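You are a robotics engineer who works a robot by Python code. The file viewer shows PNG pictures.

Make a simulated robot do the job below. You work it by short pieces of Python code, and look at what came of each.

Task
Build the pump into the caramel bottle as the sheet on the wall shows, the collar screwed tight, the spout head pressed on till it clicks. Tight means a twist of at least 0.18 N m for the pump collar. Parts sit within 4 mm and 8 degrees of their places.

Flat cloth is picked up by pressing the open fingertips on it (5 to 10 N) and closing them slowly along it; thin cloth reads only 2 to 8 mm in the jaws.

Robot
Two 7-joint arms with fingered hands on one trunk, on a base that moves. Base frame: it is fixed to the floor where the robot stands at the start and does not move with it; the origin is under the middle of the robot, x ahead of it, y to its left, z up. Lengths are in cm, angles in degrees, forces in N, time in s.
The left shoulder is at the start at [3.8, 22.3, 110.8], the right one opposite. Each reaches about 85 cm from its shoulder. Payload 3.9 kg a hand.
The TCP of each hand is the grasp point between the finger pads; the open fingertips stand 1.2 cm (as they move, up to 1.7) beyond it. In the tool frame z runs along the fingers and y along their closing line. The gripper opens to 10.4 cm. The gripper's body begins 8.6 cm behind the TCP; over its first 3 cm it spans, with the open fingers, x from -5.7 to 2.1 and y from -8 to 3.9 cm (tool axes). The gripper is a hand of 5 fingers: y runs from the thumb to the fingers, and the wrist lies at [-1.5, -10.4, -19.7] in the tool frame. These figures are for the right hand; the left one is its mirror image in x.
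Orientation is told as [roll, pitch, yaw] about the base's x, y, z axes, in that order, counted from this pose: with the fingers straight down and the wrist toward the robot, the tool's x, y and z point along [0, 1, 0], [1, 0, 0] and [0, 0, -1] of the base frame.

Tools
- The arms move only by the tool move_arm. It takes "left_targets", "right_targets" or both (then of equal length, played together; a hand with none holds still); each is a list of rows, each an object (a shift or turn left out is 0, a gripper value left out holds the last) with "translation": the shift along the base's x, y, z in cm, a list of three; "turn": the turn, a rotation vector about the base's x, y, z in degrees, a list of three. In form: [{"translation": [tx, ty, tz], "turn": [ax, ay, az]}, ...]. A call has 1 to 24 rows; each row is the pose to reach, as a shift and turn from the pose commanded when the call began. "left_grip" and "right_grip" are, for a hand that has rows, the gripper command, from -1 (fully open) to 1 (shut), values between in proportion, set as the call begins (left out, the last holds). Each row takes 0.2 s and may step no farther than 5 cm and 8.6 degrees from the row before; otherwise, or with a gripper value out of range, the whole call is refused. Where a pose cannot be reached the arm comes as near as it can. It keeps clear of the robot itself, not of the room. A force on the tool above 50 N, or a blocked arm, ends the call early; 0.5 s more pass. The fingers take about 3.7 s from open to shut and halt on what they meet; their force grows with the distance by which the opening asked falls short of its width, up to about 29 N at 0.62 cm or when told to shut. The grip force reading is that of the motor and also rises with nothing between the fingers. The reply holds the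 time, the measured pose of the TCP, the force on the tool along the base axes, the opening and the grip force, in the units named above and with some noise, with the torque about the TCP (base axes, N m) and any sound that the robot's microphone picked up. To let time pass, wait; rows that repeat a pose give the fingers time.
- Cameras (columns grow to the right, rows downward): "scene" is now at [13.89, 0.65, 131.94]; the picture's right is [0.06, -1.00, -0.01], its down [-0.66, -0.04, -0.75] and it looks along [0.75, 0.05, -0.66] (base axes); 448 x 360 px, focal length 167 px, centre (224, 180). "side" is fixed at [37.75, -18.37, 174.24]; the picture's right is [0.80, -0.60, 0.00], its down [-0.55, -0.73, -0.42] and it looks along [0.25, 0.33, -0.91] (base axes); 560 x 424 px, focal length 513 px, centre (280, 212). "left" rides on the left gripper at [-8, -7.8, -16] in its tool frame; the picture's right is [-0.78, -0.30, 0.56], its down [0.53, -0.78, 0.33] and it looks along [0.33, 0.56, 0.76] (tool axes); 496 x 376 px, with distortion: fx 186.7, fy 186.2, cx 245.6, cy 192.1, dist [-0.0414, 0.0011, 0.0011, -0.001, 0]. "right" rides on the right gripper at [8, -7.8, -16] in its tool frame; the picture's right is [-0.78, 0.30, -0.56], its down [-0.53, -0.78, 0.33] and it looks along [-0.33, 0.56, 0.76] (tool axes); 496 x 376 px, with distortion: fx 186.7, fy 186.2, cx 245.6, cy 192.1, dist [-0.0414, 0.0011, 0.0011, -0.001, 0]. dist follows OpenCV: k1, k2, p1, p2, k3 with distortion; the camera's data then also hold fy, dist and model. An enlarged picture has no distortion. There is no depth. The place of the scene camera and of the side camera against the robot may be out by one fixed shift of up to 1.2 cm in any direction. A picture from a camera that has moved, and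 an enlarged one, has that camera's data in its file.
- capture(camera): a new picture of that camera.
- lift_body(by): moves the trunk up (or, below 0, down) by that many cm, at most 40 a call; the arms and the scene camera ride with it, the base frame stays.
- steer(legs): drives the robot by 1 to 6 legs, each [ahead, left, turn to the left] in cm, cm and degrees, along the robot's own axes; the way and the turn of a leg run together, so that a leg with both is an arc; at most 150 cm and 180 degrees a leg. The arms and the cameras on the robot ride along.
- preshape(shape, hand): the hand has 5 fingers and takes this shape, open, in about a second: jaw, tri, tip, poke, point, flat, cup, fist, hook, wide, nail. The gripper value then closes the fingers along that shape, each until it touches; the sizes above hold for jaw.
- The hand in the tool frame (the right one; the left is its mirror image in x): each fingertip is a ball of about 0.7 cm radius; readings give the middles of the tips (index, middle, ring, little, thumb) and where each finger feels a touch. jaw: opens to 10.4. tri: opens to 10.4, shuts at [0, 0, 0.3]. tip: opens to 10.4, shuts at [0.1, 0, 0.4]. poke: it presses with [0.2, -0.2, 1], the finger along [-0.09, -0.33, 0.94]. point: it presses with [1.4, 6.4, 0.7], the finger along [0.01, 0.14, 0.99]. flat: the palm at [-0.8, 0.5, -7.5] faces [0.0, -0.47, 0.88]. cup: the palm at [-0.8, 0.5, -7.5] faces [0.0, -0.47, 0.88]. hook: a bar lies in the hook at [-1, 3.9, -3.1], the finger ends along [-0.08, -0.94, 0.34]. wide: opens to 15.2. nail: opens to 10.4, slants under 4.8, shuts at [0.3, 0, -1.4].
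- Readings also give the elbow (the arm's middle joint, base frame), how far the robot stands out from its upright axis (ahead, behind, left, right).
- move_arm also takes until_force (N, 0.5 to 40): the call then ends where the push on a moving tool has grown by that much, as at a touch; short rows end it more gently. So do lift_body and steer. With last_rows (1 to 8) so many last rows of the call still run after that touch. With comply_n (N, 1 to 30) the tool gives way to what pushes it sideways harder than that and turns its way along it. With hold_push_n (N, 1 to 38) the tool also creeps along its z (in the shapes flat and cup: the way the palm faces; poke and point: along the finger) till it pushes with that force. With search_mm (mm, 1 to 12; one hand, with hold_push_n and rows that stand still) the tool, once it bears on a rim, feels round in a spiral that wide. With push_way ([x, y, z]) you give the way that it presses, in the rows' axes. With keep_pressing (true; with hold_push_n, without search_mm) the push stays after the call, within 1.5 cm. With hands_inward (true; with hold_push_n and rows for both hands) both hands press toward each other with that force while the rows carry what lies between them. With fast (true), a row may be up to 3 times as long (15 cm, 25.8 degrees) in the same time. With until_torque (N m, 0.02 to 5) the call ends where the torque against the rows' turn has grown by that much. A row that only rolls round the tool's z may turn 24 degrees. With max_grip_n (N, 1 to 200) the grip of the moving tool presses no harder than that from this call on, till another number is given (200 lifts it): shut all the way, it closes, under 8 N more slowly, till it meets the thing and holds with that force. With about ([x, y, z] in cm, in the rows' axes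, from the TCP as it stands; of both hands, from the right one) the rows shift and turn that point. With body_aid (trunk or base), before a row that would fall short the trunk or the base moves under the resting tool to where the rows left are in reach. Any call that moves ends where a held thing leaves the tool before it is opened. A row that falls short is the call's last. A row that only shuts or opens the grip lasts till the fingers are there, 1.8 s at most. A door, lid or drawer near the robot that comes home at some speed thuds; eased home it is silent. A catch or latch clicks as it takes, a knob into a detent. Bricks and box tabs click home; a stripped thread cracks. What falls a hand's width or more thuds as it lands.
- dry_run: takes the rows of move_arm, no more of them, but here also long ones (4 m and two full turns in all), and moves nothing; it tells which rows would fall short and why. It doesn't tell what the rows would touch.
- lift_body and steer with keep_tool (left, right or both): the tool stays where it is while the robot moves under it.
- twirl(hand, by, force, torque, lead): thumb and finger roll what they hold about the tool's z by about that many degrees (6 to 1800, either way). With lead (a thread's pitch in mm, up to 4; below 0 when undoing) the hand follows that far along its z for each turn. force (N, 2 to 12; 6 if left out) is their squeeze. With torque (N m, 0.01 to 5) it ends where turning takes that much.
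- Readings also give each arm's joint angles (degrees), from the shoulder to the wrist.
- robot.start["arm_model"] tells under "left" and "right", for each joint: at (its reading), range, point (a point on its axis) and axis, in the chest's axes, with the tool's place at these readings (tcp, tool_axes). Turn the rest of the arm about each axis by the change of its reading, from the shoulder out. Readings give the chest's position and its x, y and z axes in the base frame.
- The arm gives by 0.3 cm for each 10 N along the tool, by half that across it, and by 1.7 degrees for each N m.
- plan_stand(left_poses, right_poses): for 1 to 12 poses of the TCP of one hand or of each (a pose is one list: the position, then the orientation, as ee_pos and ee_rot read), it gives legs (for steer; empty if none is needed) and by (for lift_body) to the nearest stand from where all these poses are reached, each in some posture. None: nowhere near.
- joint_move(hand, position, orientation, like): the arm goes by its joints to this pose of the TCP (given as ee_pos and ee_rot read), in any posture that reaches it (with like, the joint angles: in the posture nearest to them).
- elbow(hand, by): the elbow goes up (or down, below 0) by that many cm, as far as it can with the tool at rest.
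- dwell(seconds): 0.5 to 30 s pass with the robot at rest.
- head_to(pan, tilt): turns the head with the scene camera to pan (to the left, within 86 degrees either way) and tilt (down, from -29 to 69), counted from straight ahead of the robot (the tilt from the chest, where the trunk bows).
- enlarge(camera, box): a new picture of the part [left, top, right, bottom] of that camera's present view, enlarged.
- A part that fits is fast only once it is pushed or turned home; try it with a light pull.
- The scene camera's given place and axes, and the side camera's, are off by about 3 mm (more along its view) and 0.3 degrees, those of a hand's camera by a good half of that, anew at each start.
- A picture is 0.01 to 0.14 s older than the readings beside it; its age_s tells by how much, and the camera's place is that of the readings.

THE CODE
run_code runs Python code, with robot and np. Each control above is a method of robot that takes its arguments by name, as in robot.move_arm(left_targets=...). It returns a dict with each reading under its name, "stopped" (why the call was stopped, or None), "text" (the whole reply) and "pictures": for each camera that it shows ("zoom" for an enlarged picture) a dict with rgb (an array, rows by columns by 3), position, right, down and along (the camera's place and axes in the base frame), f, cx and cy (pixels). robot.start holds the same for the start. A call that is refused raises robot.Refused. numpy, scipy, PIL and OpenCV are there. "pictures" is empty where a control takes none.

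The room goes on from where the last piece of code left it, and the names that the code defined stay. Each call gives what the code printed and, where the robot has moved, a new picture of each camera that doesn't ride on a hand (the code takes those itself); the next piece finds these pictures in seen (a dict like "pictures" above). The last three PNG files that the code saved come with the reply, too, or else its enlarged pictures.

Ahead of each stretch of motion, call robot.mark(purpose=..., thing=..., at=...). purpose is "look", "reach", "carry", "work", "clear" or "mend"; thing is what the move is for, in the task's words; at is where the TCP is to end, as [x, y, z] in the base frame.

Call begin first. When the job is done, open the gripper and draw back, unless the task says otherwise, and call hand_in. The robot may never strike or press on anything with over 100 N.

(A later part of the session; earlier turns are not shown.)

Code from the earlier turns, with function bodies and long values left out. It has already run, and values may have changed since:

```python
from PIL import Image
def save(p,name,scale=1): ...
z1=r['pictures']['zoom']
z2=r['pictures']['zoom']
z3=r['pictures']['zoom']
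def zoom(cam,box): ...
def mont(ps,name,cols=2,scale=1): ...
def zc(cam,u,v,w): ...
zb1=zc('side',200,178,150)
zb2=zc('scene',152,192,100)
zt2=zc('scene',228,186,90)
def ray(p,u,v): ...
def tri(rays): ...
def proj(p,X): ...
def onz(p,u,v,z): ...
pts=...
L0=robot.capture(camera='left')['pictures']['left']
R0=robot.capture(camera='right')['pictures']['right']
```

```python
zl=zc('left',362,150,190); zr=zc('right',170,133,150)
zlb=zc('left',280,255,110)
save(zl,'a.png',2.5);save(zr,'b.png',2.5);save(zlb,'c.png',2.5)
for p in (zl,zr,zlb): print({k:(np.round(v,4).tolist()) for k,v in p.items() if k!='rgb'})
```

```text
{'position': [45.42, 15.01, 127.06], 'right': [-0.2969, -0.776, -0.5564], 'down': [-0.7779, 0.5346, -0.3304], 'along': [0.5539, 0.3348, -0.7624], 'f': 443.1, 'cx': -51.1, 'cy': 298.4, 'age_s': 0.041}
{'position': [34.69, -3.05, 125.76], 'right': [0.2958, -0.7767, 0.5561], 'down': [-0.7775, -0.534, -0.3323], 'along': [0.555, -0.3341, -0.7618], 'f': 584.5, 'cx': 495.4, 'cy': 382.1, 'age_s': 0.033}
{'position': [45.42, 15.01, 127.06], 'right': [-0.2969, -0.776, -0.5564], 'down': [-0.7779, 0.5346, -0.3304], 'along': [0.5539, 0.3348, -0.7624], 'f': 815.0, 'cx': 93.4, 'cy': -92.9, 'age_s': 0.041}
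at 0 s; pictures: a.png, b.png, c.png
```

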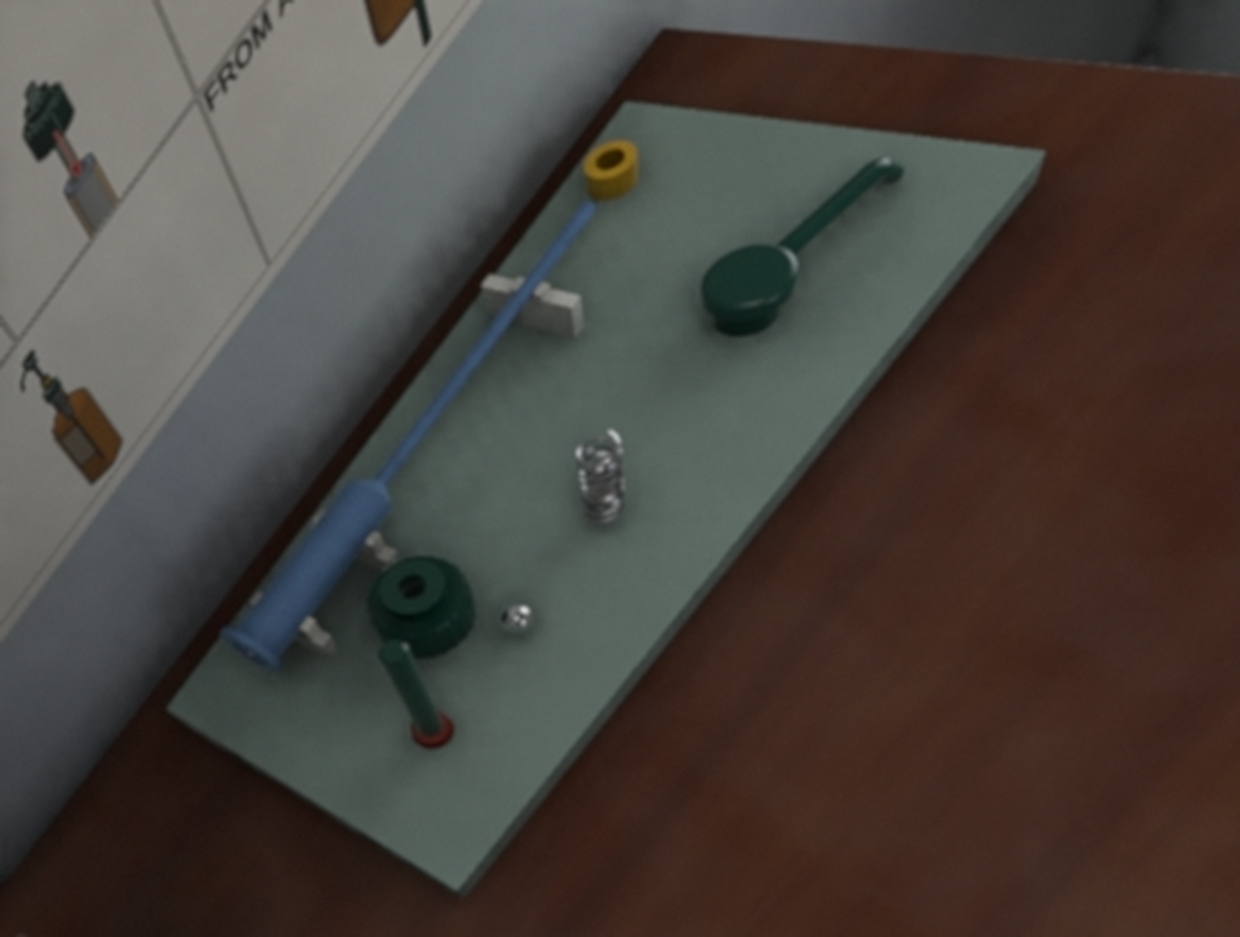

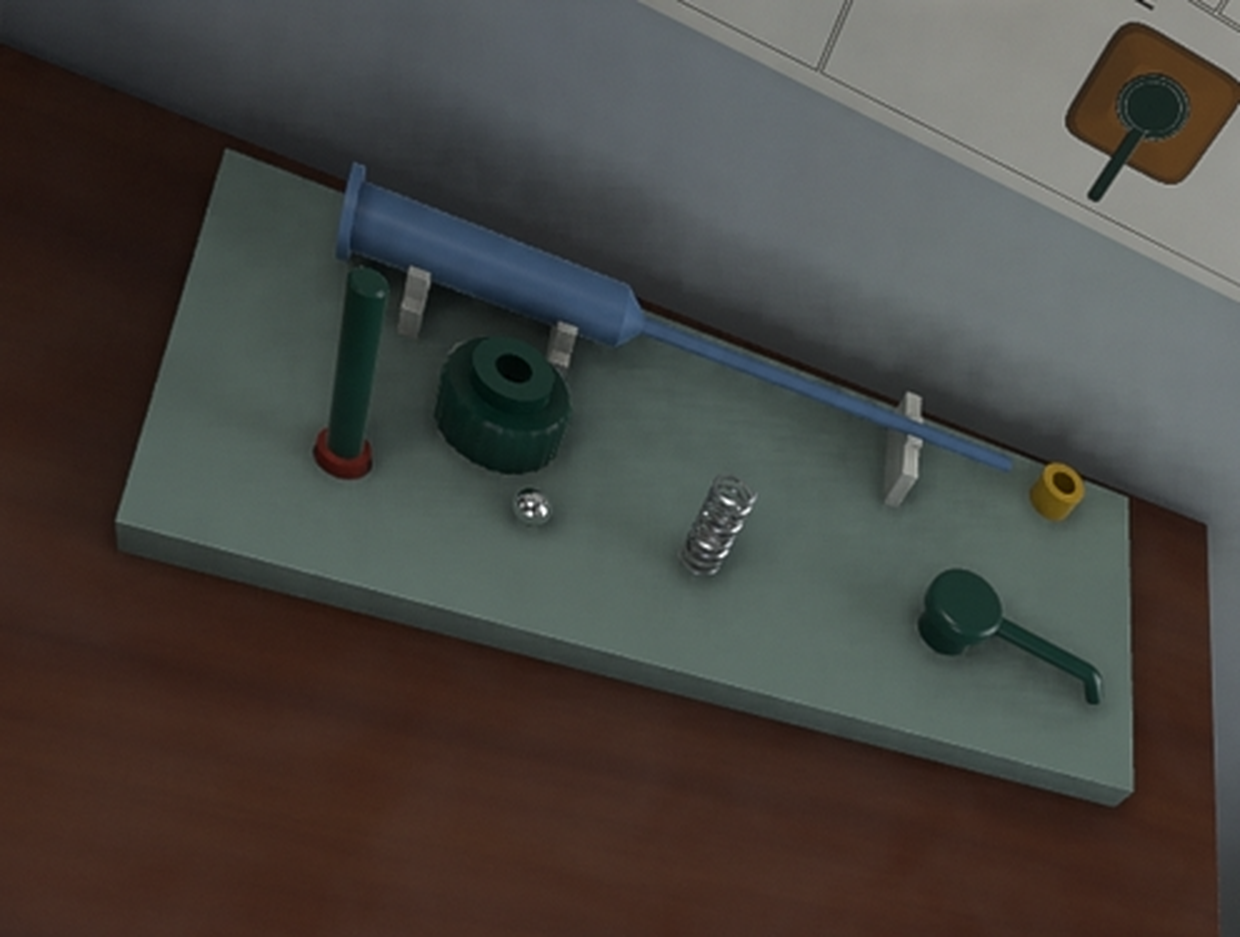

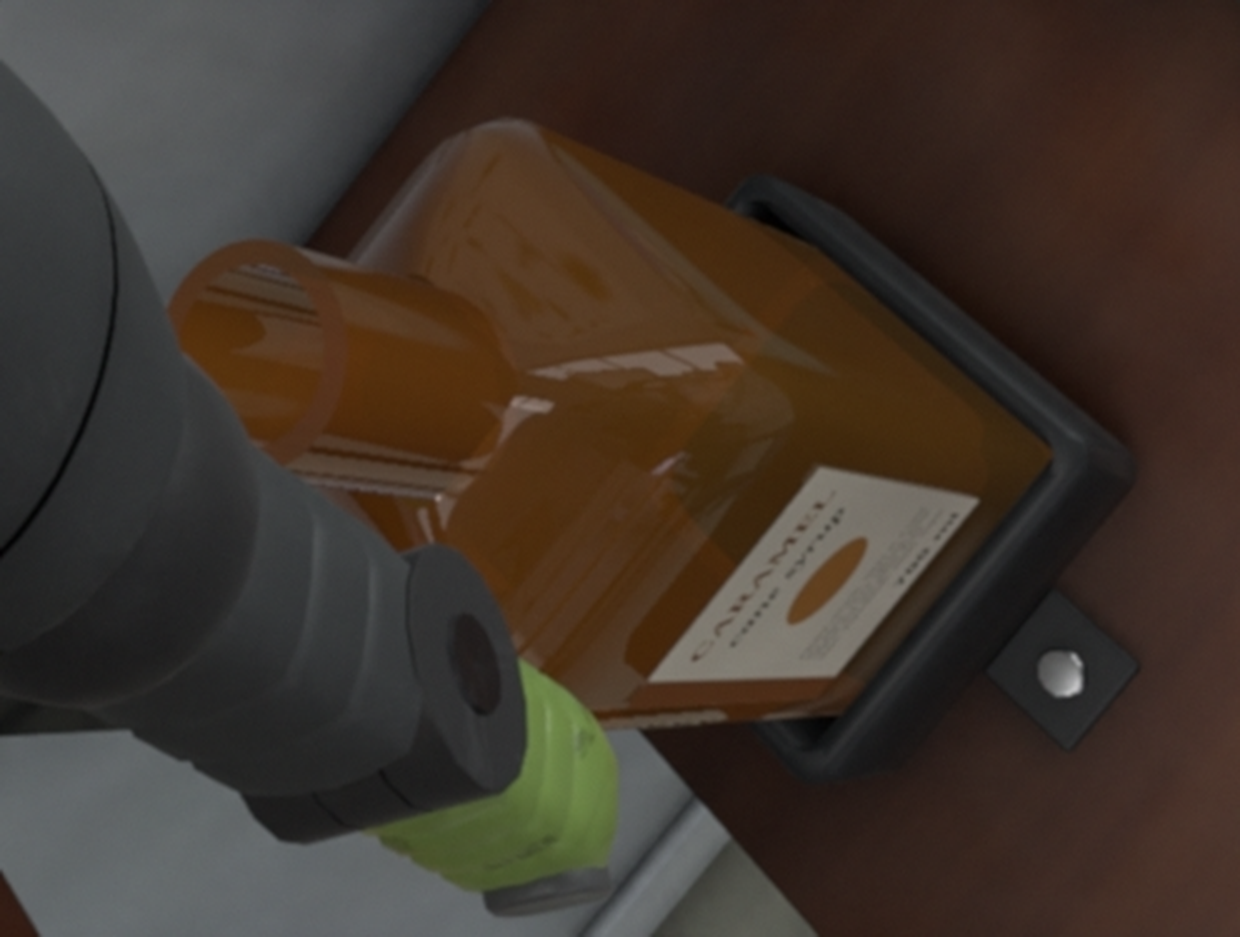

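```python
from scipy.spatial.transform import Rotation as Rot, Slerp
from scipy.optimize import least_squares
def meta(p): return {k:v for k,v in p.items() if k!='rgb'}
OBS=[] # (name,cam,pic,u,v)
def ob(name,cam,p,u,v,s): OBS.append((name,cam,meta(p),u/s,v/s))
for k,(a,b) in pts.items():
    ob(k,'side',z3,*a,2); ob(k,'scene',zt2,*b,2.5)
for k,a in {'piston top':(395,654),'collar hole':(413,586),'ball':(517,618),'sleeve':(610,159),'head':(749,279),'tube tip':(592,204),'trayFL':(459,891),'trayFR':(1045,152),'trayBL':(167,711),'trayBR':(624,101)}.items(): ob(k,'left',zl,*a,2.5)
for k,a in {'piston top':(368,283),'collar hole':(513,368),'ball':(532,507),'spring top':(735,494),'sleeve':(1063,483),'head':(964,603),'tube tip':(1011,466),'trayFL':(116,520),'trayFR':(1134,792),'trayBL':(226,149),'trayBR':(1127,496)}.items(): ob(k,'right',zr,*a,2.5)
ob('neck','side',zb1,468,99,2);ob('neck','scene',zb2,333,101,2)
ob('bolt','side',zb1,500,754,2);ob('bolt','scene',zb2,532,663,2);ob('bolt','left',zlb,1061,673,2.5)
for k,a,b,c in [('labTL',(378,403),(363,389),(649,682)),('labTR',(531,477),(494,360),(820,466)),('labBR',(582,642),(552,518),(979,499)),('labBL',(440,567),(437,548),(835,675))]:
    ob(k,'side',zb1,*a,2);ob(k,'scene',zb2,*b,2);ob(k,'left',zlb,*c,2.5)
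ob('shTL','side',z2,34,21,2);ob('shTL','scene',z1,41,127,2)
ob('shBL','side',z2,37,471,2);ob('shBL','scene',z1,175,642,2)
ob('shBR','side',z2,822,846,2);ob('shBR','scene',z1,750,528,2)
ob('tabBR','scene',zt2,947,210,2.5);ob('tabBR','left',zl,665,29,2.5);ob('tabBR','right',zr,1206,524,2.5)
CAMS=['side','scene','left','right']
CAL={c:np.zeros(6) for c in CAMS}
def corr(p,cam,c=None):
    c=CAL[cam] if c is None else c
    A=np.array([p['right'],p['down'],p['along']],float).T
    q=dict(p); q['position']=np.array(p['position'])+A@c[:3]
    A2=A@Rot.from_rotvec(np.radians(c[3:])).as_matrix()
    q['right'],q['down'],q['along']=A2.T
    return q
def BA(OBS,show=True):
    names=sorted({o[0] for o in OBS})
    X0=np.array([tri([ray(o[2],o[3],o[4]) for o in OBS if o[0]==n])[0] for n in names])
    sig={'side':[.6,.6,.7,.3,.3,.3],'scene':[.6,.6,.7,.3,.3,.3],'left':[.15,.15,.2,.17,.17,.17],'right':[.15,.15,.2,.17,.17,.17]}
    def res(x):
        C=x[:24].reshape(4,6);X=x[24:].reshape(-1,3);r=[]
        for n,cam,p,u,v in OBS:
            r+=list((proj(corr(p,cam,C[CAMS.index(cam)]),X[names.index(n)])-[u,v])/0.7)
        for i,c in enumerate(CAMS): r+=list(C[i]/sig[c])
        return np.array(r)
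    s=least_squares(res,np.r_[np.zeros(24),X0.ravel()])
    C=s.x[:24].reshape(4,6);X=s.x[24:].reshape(-1,3)
    sd=np.sqrt(np.diag(np.linalg.inv(s.jac.T@s.jac)))[24:].reshape(-1,3)
    if show:
        print('rms',np.sqrt(np.mean(s.fun**2)));print(C)
        for n,x,d in zip(names,X,sd): print(n,x,d)
    return dict(zip(CAMS,C)),dict(zip(names,X))
CAL,P=BA(OBS)
for a,b in [('trayFL','trayFR'),('trayBL','trayBR'),('labTL','labTR'),('labBL','labBR'),('shBL','shBR')]:
    d=P[a]-P[b];print(a,b,np.linalg.norm(d),np.degrees(np.arctan2(d[1],d[0]))-90)
```

```text
rms 0.4587399422210247
[[ 0.09 -0.11 -0.41  0.28  0.14  0.1 ]
 [ 0.5  -1.01  0.53  0.22  0.13  0.02]
 [ 0.02  0.04  0.07 -0.02 -0.01 -0.05]
 [-0.03  0.03 -0.06 -0.09 -0.06 -0.05]]
ball [66.47  7.07 80.15] [0.3  0.15 0.48]
bolt [49.15 25.96 78.66] [0.18 0.25 0.52]
collar hole [68.82  9.63 82.69] [0.32 0.15 0.46]
head [72.97 -6.4  81.81] [0.35 0.18 0.47]
labBL [50.1  28.49 84.94] [0.18 0.26 0.46]
labBR [51.85 24.45 84.91] [0.19 0.23 0.45]
labTL [50.06 28.42 93.99] [0.17 0.25 0.37]
labTR [51.86 24.44 93.95] [0.18 0.22 0.37]
neck [ 54.27  28.12 103.51] [0.2  0.25 0.3 ]
piston top [64.24 12.07 87.81] [0.27 0.15 0.41]
shBL [71.92 26.57 90.07] [0.36 0.27 0.44]
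shBR [ 88.44 -11.96  90.08] [0.5  0.23 0.44]
shTL [ 71.71  26.45 120.03] [0.34 0.26 0.2 ]
sleeve [82.27 -7.25 81.07] [0.44 0.2  0.48]
spring top [68.67  2.01 84.28] [0.32 0.15 0.45]
tabBR [ 89.1  -14.19  78.14] [0.55 0.26 0.55]
trayBL [71.82 20.87 79.54] [0.36 0.22 0.51]
trayBR [ 85.64 -10.13  79.56] [0.47 0.22 0.5 ]
trayFL [58.13 14.77 79.67] [0.24 0.17 0.49]
trayFR [ 71.95 -16.16  79.63] [0.35 0.25 0.49]
tube tip [79.96 -5.02 82.17] [0.41 0.18 0.47]
trayFL trayFR 33.87815380335841 24.075025063340973
trayBL trayBR 33.94425176877229 24.02693903056884
labTL labTR 4.37090448185452 24.329193364781943
labBL labBR 4.403739886868083 23.467605229462094
shBL shBR 41.925091956044305 23.21145580906733
at 0 s; pictures: none, as the robot has not moved
```

```python
S0=robot.capture(camera='scene')['pictures']['scene'];D0=robot.capture(camera='side')['pictures']['side']
zf1=zoom('scene',[0,135,280,360]); zf2=zoom('scene',[168,135,448,360])
save(zf1,'a.png',2.5);save(zf2,'b.png',2.5);save(D0,'c.png',2)
```

```text
at 0 s; pictures: a.png, b.png, c.png
```

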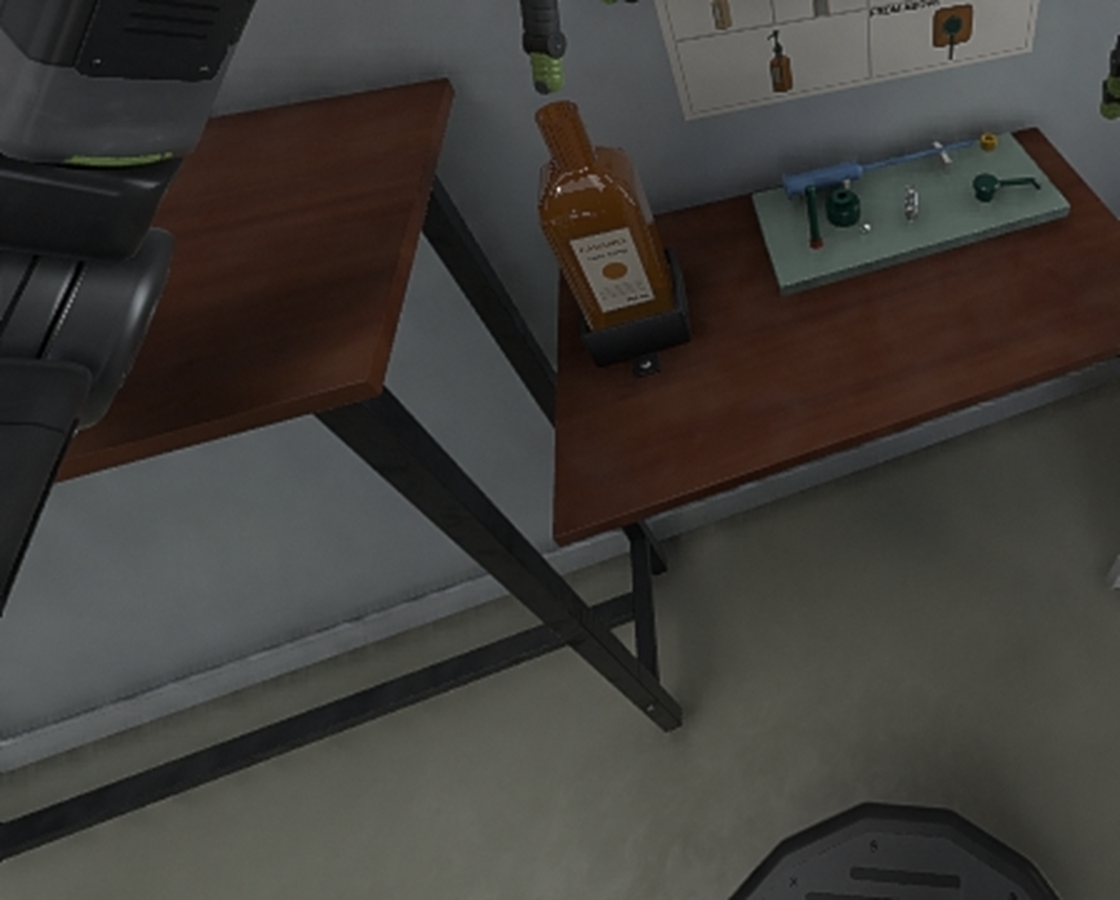

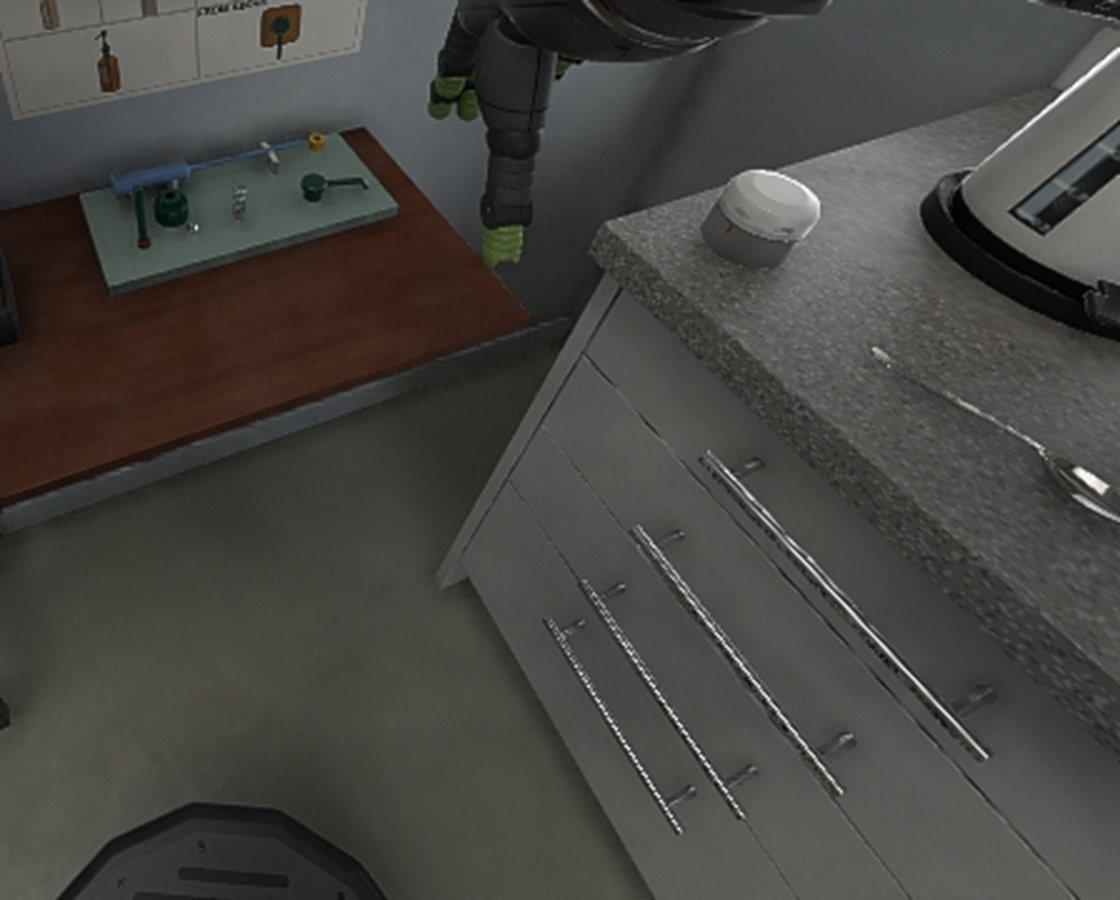

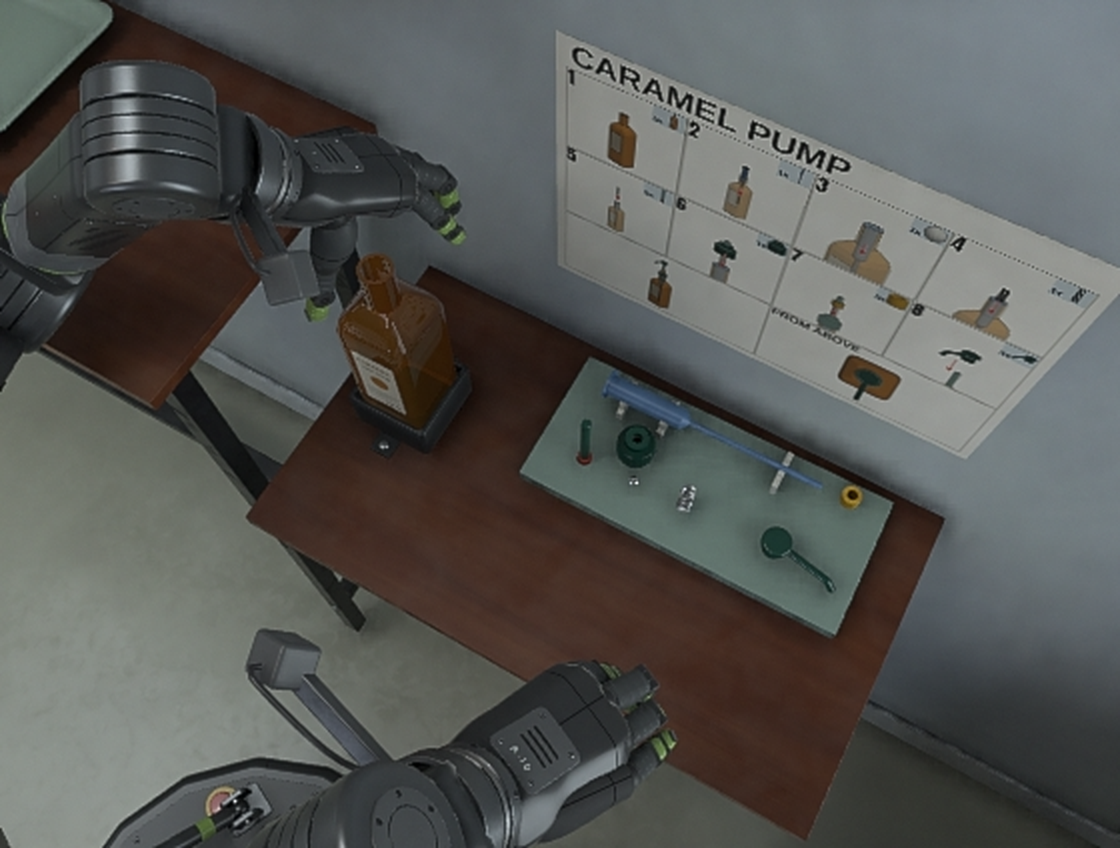

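```python
TH=24.05
U=np.array([np.cos(np.radians(TH)),np.sin(np.radians(TH)),0]);V=np.array([-U[1],U[0],0]);Z=np.array([0,0,1.])
def uv(X): X=np.array(X);return np.stack([X@U,X@V,X[...,2]],-1)
def xy(u,v,z): return u*U+v*V+z*Z
cs=lambda p:corr(p,'scene');cd=lambda p:corr(p,'side');cl=lambda p:corr(p,'left');cr=lambda p:corr(p,'right')
def T2(a,b,pa=None):
    X,e=tri([ray(cd(D0),a[0]/2,a[1]/2),ray(cs(pa),b[0]/2.5,b[1]/2.5)]);return uv(X),e
print('tab FL',T2((247,517),(554,538),zf1))
print('tab FR',T2((808,838),(534,320),zf2))
print('tab BR',T2((944,520),(365,127),zf2))
print('left table FR',T2((153,407),(370,377),zf1))
print('left table BR',T2((373,124),(447,78),zf1))
print('leg foot',T2((359,630),(668,730),zf1))
print('cab foot',uv(onz(cs(zf2),438/2.5,586/2.5,0)))
for z in (88,90,92,94): print('counter corner',uv(onz(cs(zf2),607/2.5,221/2.5,z)),uv(onz(cs(zf2),1120/2.5,680/2.5,z)),'timer',uv(onz(cs(zf2),750/2.5,235/2.5,z)),'kettle',uv(onz(cs(zf2),920/2.5,220/2.5,z)),uv(onz(cs(zf2),1050/2.5,320/2.5,z)))
for z in (15,20,25,30): print('base front',onz(cs(zf2),220/2.5,803/2.5,z), onz(cd(D0),270/2,758/2,z))
for k in P: print(k,uv(P[k]))
Rz=zoom('right',[150,200,390,376]);save(Rz,'a.png',2);save(S0,'b.png',2.5)
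```

```text
tab FL (array([42.53, 11.8 , 77.63]), [0.04, 0.04])
tab FR (array([ 41.7 , -49.21,  77.59]), [0.22, 0.22])
tab BR (array([ 75.57, -49.39,  78.01]), [0.03, 0.03])
left table FR (array([ 42.85,  13.71, 100.51]), [0.17, 0.17])
left table BR (array([ 75.87,  14.05, 100.13]), [0.09, 0.09])
leg foot (array([ 49.06,  21.5 , -10.06]), [0.72, 0.72])
cab foot [ 39.81 -55.62   0.  ]
counter corner [ 43.08 -55.21  88.  ] [  5.6  -54.42  88.  ] timer [ 36.98 -66.07  88.  ] kettle [ 32.74 -82.7   88.  ] [ 21.44 -80.01  88.  ]
counter corner [ 41.75 -52.99  90.  ] [  5.96 -52.24  90.  ] timer [ 35.93 -63.36  90.  ] kettle [ 31.89 -79.24  90.  ] [ 21.09 -76.67  90.  ]
counter corner [ 40.43 -50.77  92.  ] [  6.33 -50.05  92.  ] timer [ 34.89 -60.65  92.  ] kettle [ 31.03 -75.78  92.  ] [ 20.74 -73.32  92.  ]
counter corner [ 39.11 -48.54  94.  ] [  6.7  -47.86  94.  ] timer [ 33.84 -57.93  94.  ] kettle [ 30.17 -72.31  94.  ] [ 20.4  -69.98  94.  ]
base front [26.93  2.01 15.  ] [15.25 22.85 15.  ]
base front [26.42  1.93 20.  ] [15.95 21.56 20.  ]
base front [25.91  1.85 25.  ] [16.66 20.26 25.  ]
base front [25.4   1.78 30.  ] [17.37 18.97 30.  ]
ball [ 63.58 -20.63  80.15]
bolt [55.47  3.68 78.66]
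collar hole [ 66.77 -19.26  82.69]
head [ 64.03 -35.58  81.81]
labBL [57.36  5.6  84.94]
labBR [57.31  1.2  84.91]
labTL [57.29  5.55 93.99]
labTR [57.31  1.18 93.95]
neck [ 61.02   3.57 103.51]
piston top [ 63.58 -15.15  87.81]
shBL [76.5  -5.05 90.07]
shBR [ 75.89 -46.97  90.08]
shTL [ 76.26  -5.07 120.03]
sleeve [ 72.17 -40.15  81.07]
spring top [ 63.52 -26.15  84.28]
tabBR [ 75.58 -49.27  78.14]
trayBL [ 74.09 -10.21  79.54]
trayBR [ 74.08 -44.15  79.56]
trayFL [ 59.1  -10.2   79.67]
trayFR [ 59.12 -44.07  79.63]
tube tip [ 70.98 -37.17  82.17]
at 0 s; pictures: a.png, b.png
```

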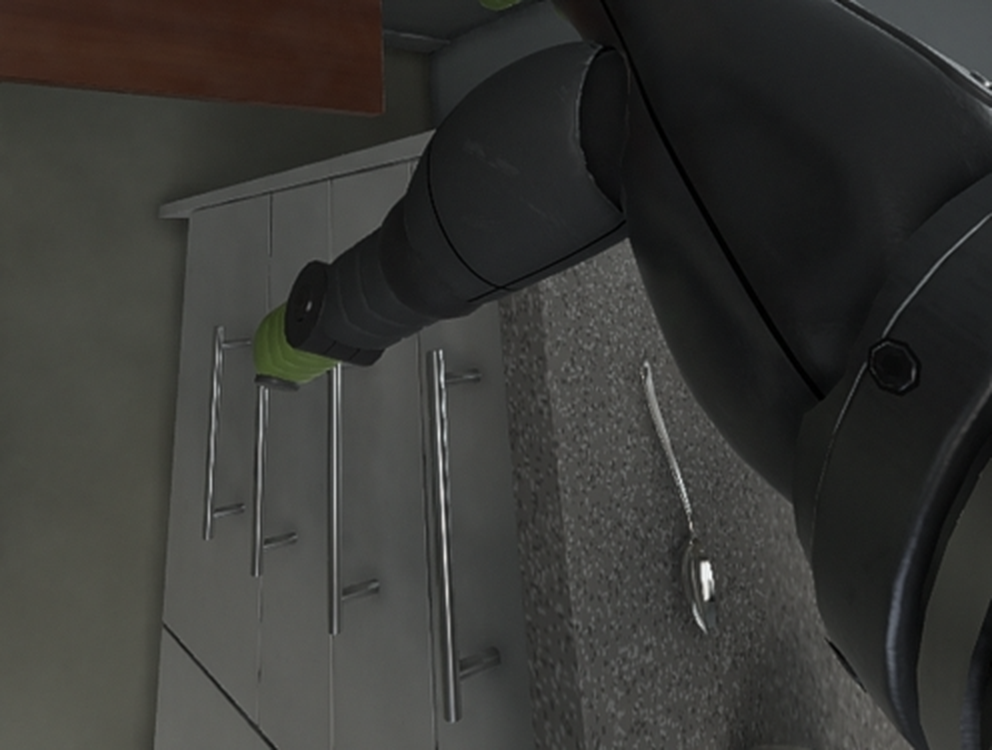

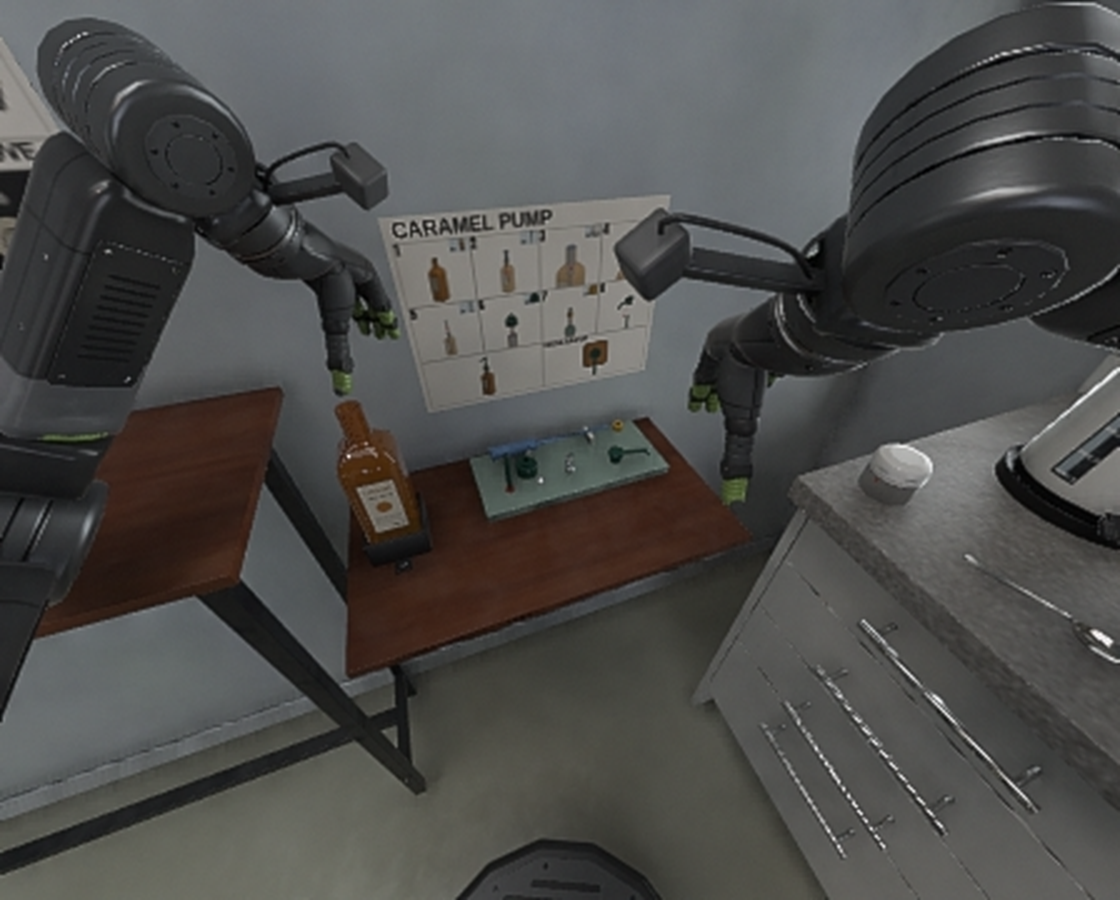

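```python
import cv2
def full(cam): return robot.capture(camera=cam)['pictures'][cam]
def projd(p,X):
    d=np.array(X)-np.array(p['position']);z=d@np.array(p['along'])
    x=(d@np.array(p['right']))/z;y=(d@np.array(p['down']))/z
    if 'dist' in p:
        k1,k2,p1,p2,k3=p['dist'];r2=x*x+y*y;g=1+k1*r2+k2*r2**2
        x,y=x*g+2*p1*x*y+p2*(r2+2*x*x),y*g+p1*(r2+2*y*y)+2*p2*x*y
    return np.array([p['cx']+p['f']*x,p['cy']+p.get('fy',p['f'])*y]),z
SZ={'scene':(448,360),'side':(560,424),'left':(496,376),'right':(496,376)}
def look(cam,X,wcm,n=1):
    p=corr(full(cam),cam);(u,v),z=projd(p,X);W,H=SZ[cam]
    w=max(min(wcm*p['f']/z,W),16);h=w*H/W
    u=np.clip(u,w/2,W-w/2);v=np.clip(v,h/2,H-h/2)
    qs=[zc(cam,u,v,w) for i in range(n)]
    q=dict(qs[0]);q['rgb']=np.mean([np.array(a['rgb'],float) for a in qs],0)
    c=corr(q,cam);c['raw']=meta(q);c['cam']=cam
    return c
def bright(p,g=0.7,k=1.25):
    a=np.array(p['rgb'] if isinstance(p,dict) else p,float)/255
    return (np.clip(a**g*k,0,1)*255).astype(np.uint8)
def show(p,name,scale=2,curves=(),g=0.7):
    im=cv2.resize(bright(p,g),None,fx=scale,fy=scale,interpolation=cv2.INTER_CUBIC)
    for c in curves:
        q=proj(p,np.atleast_2d(c))*scale
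        for a in q:
            if np.all(np.abs(a)<1e4): cv2.circle(im,(int(a[0]*16-8),int(a[1]*16-8)),16 if len(q)>1 else 40,(255,0,255),-1,cv2.LINE_AA,4)
    if name: Image.fromarray(im).save(name)
    return im
X=xy(67.5,-18.5,82.5)
A1=look('side',X,15,3);A2=look('scene',X,15,3);A3=look('right',X,17,3)
show(A1,'a.png',2.2);show(A2,'b.png',2.6);show(A3,'c.png',2.4);
```

```text
at 0 s; pictures: a.png, b.png, c.png
```

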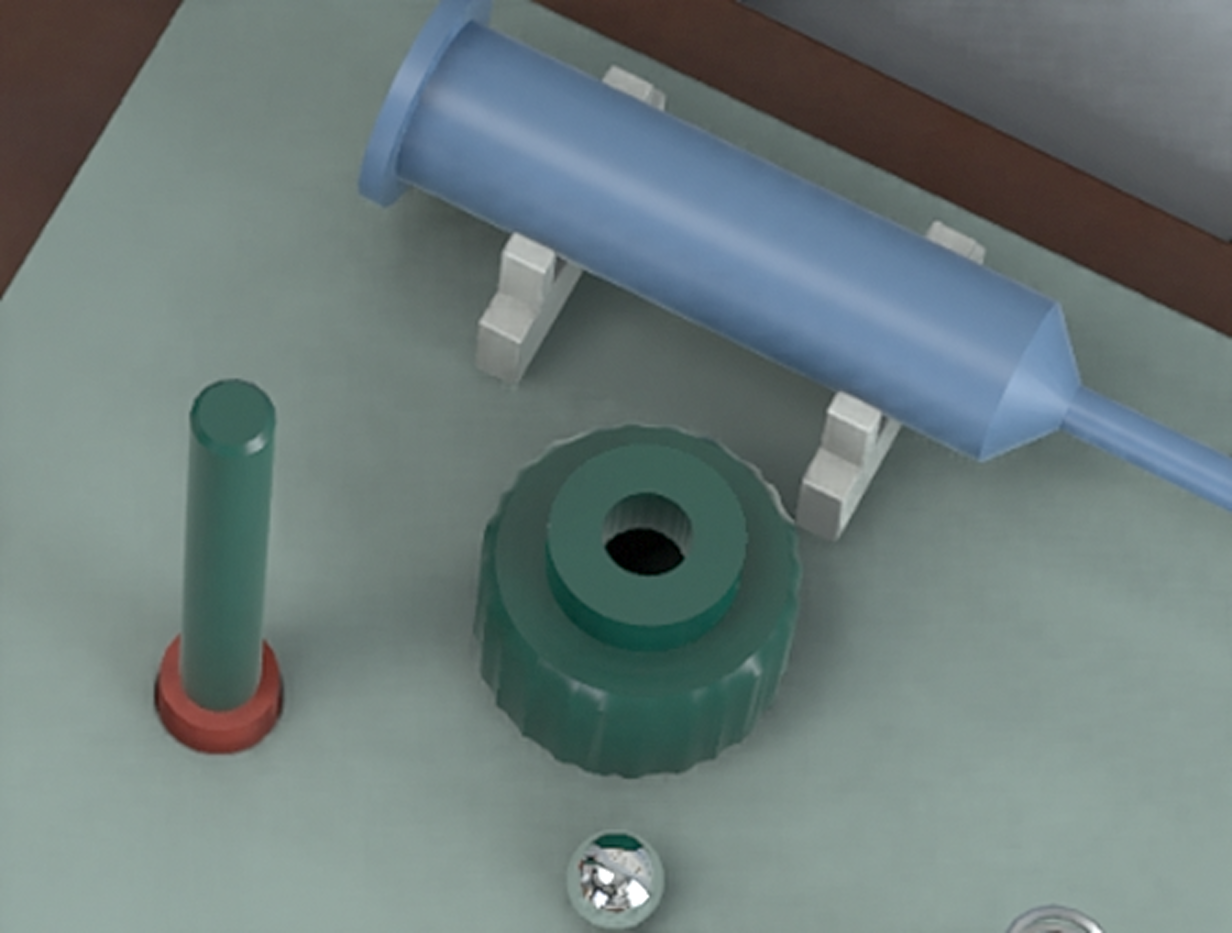

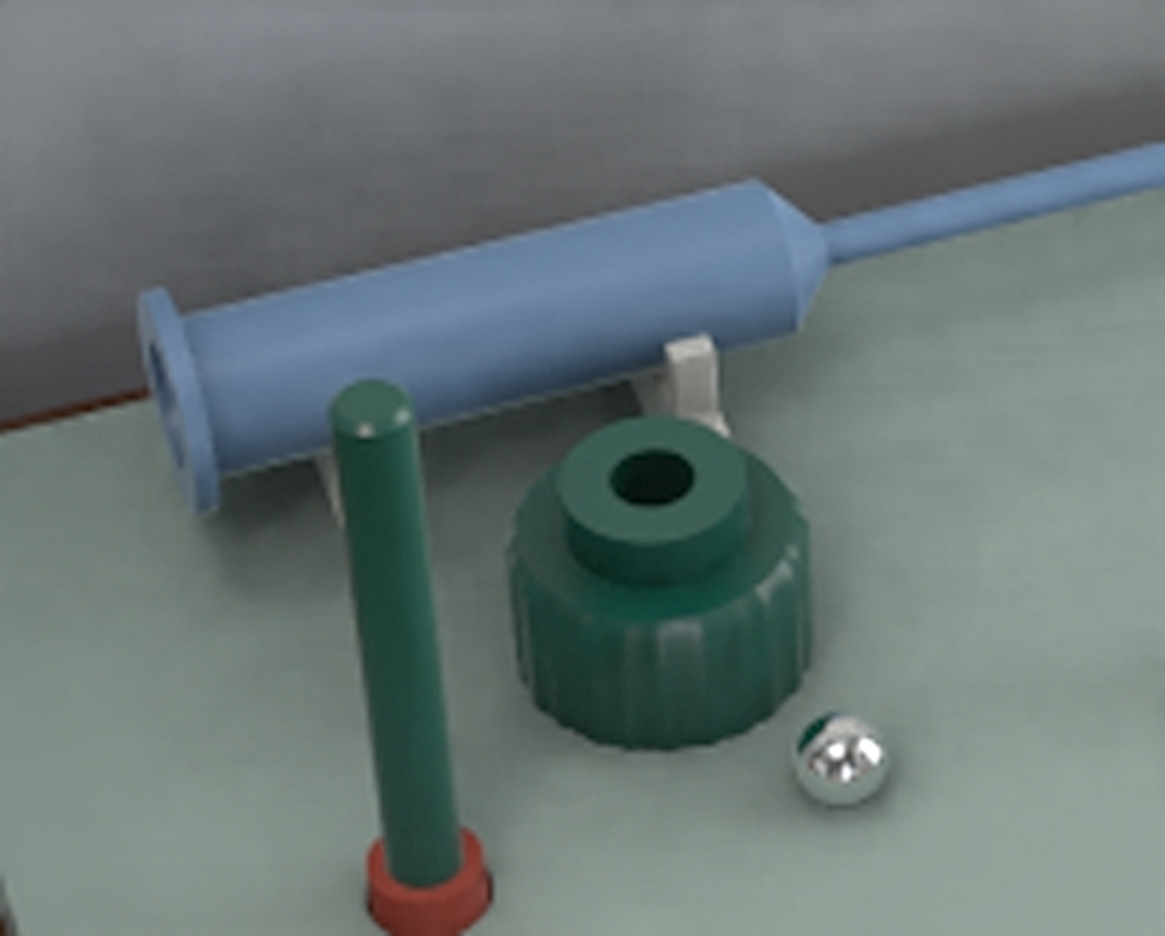

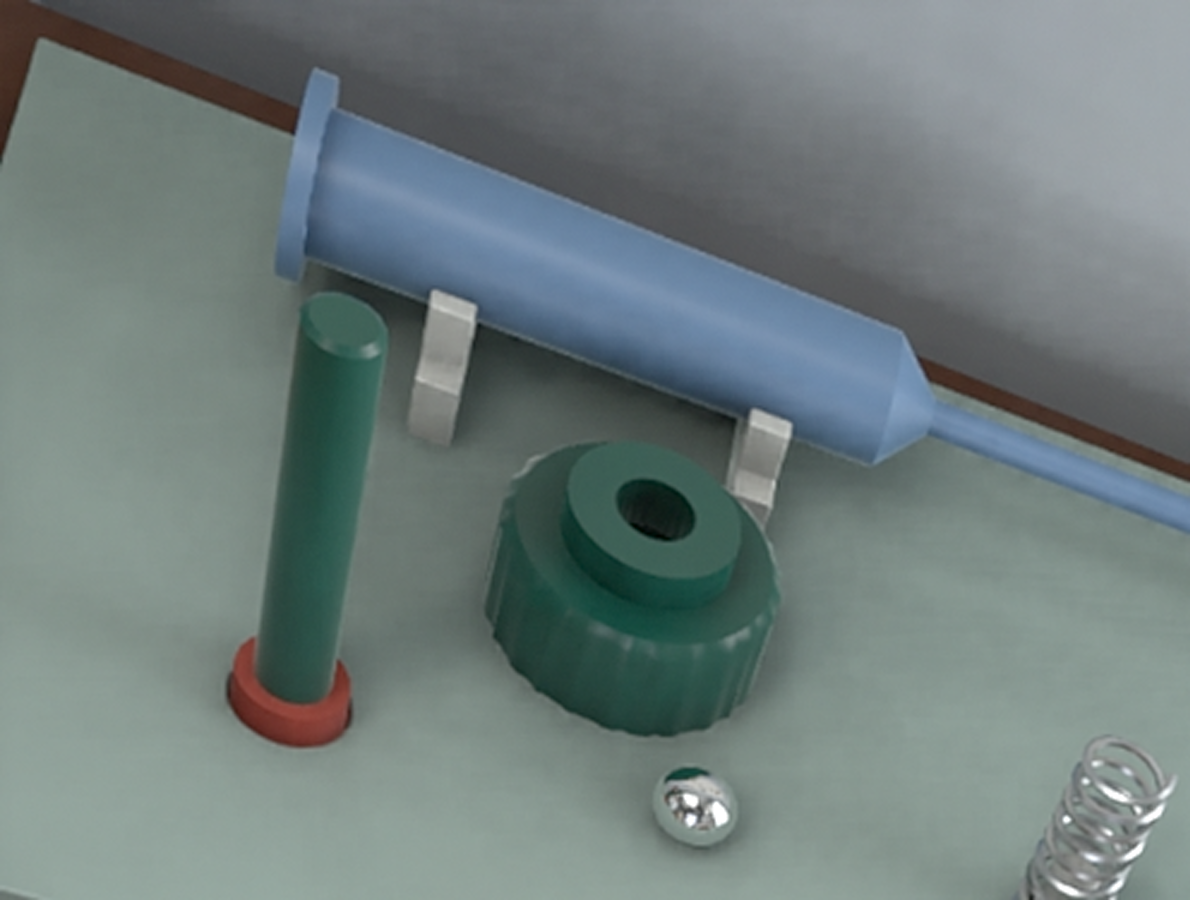

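```python
def T(*a):
    X,e=tri([ray(p,u/s,v/s) for p,s,u,v in a]);return uv(X),e
def wid(p,s,a,b,X):
    o,d1=ray(p,a[0]/s,a[1]/s);o,d2=ray(p,b[0]/s,b[1]/s);return round(float(np.linalg.norm(d1-d2)*np.linalg.norm(X-o)),3)
print('piston top',T((A1,2.2,233,412),(A2,2.6,371,403),(A3,2.4,344,321)))
print('collar',T((A1,2.2,647,534),(A2,2.6,652,477),(A3,2.4,655,509)))
print('ball',T((A1,2.2,615,880),(A2,2.6,841,758),(A3,2.4,696,806)))
print('cone/tube',T((A1,2.2,1071,408),(A2,2.6,829,244),(A3,2.4,933,418)))
print('cradle2 post',T((A1,2.2,854,412),(A2,2.6,690,347),(A3,2.4,770,422)))
print('cradle1 post',T((A1,2.2,529,253),(A3,2.4,452,304)))
print('flange',onz(A1,362/2.2,192/2.2,82.0)@V, onz(A1,386/2.2,206/2.2,82.0)@V, 'cone start',onz(A1,981/2.2,461/2.2,81.8)@V)
print('stem d',wid(A1,2.2,(190,420),(275,420),P['piston top']),'piston d',wid(A1,2.2,(158,690),(282,690),xy(63.6,-15.15,80)))
print('collar d',wid(A1,2.2,(481,570),(801,570),xy(66.8,-19.3,81.8)),'boss',wid(A1,2.2,(549,534),(746,534),P['collar hole']),'hole',wid(A1,2.2,(602,534),(692,534),P['collar hole']))
print('ball d',wid(A1,2.2,(566,880),(664,880),P['ball']))
print('body d',wid(A1,2.2,(981,461),(1059,303),xy(71,-23,82.2)),'flange d',wid(A2,2.6,(152,289),(207,513),xy(71,-15,82.2)),'tube',wid(A1,2.2,(1061,429),(1081,387),xy(71,-24,82.2)))
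X=xy(67,-37.5,81)
B1=look('side',X,16,3);B2=look('scene',X,16,3)
C1=look('side',P['neck'],6,3);C2=look('scene',P['neck'],7,3);C3=look('side',xy(63.5,-26.15,82),7,3);C4=look('scene',xy(63.5,-26.15,82),8,3)
show(B1,'a.png',2);show(B2,'b.png',2.4);mont([bright(c) for c in (C1,C2,C3,C4)],'c.png')
```

```text
piston top (array([ 63.6 , -15.15,  87.91]), [0.01, 0.01, 0.02])
collar (array([ 66.81, -19.25,  82.66]), [0.01, 0.03, 0.02])
ball (array([ 63.61, -20.65,  80.08]), [0.0, 0.03, 0.03])
cone/tube (array([ 71.02, -23.  ,  82.12]), [0.03, 0.01, 0.03])
cradle2 post (array([ 69.76, -20.65,  82.04]), [0.01, 0.02, 0.02])
cradle1 post (array([ 69.78, -16.16,  82.01]), [0.0, 0.0])
flange -13.955057619361844 -14.306645620130881 cone start -22.288269464679114
stem d 0.977 piston d 1.531
collar d 3.892 boss 2.377 hole 1.086
ball d 1.193
body d 2.157 flange d 3.034 tube 0.569
at 0 s; pictures: a.png, b.png, c.png
```

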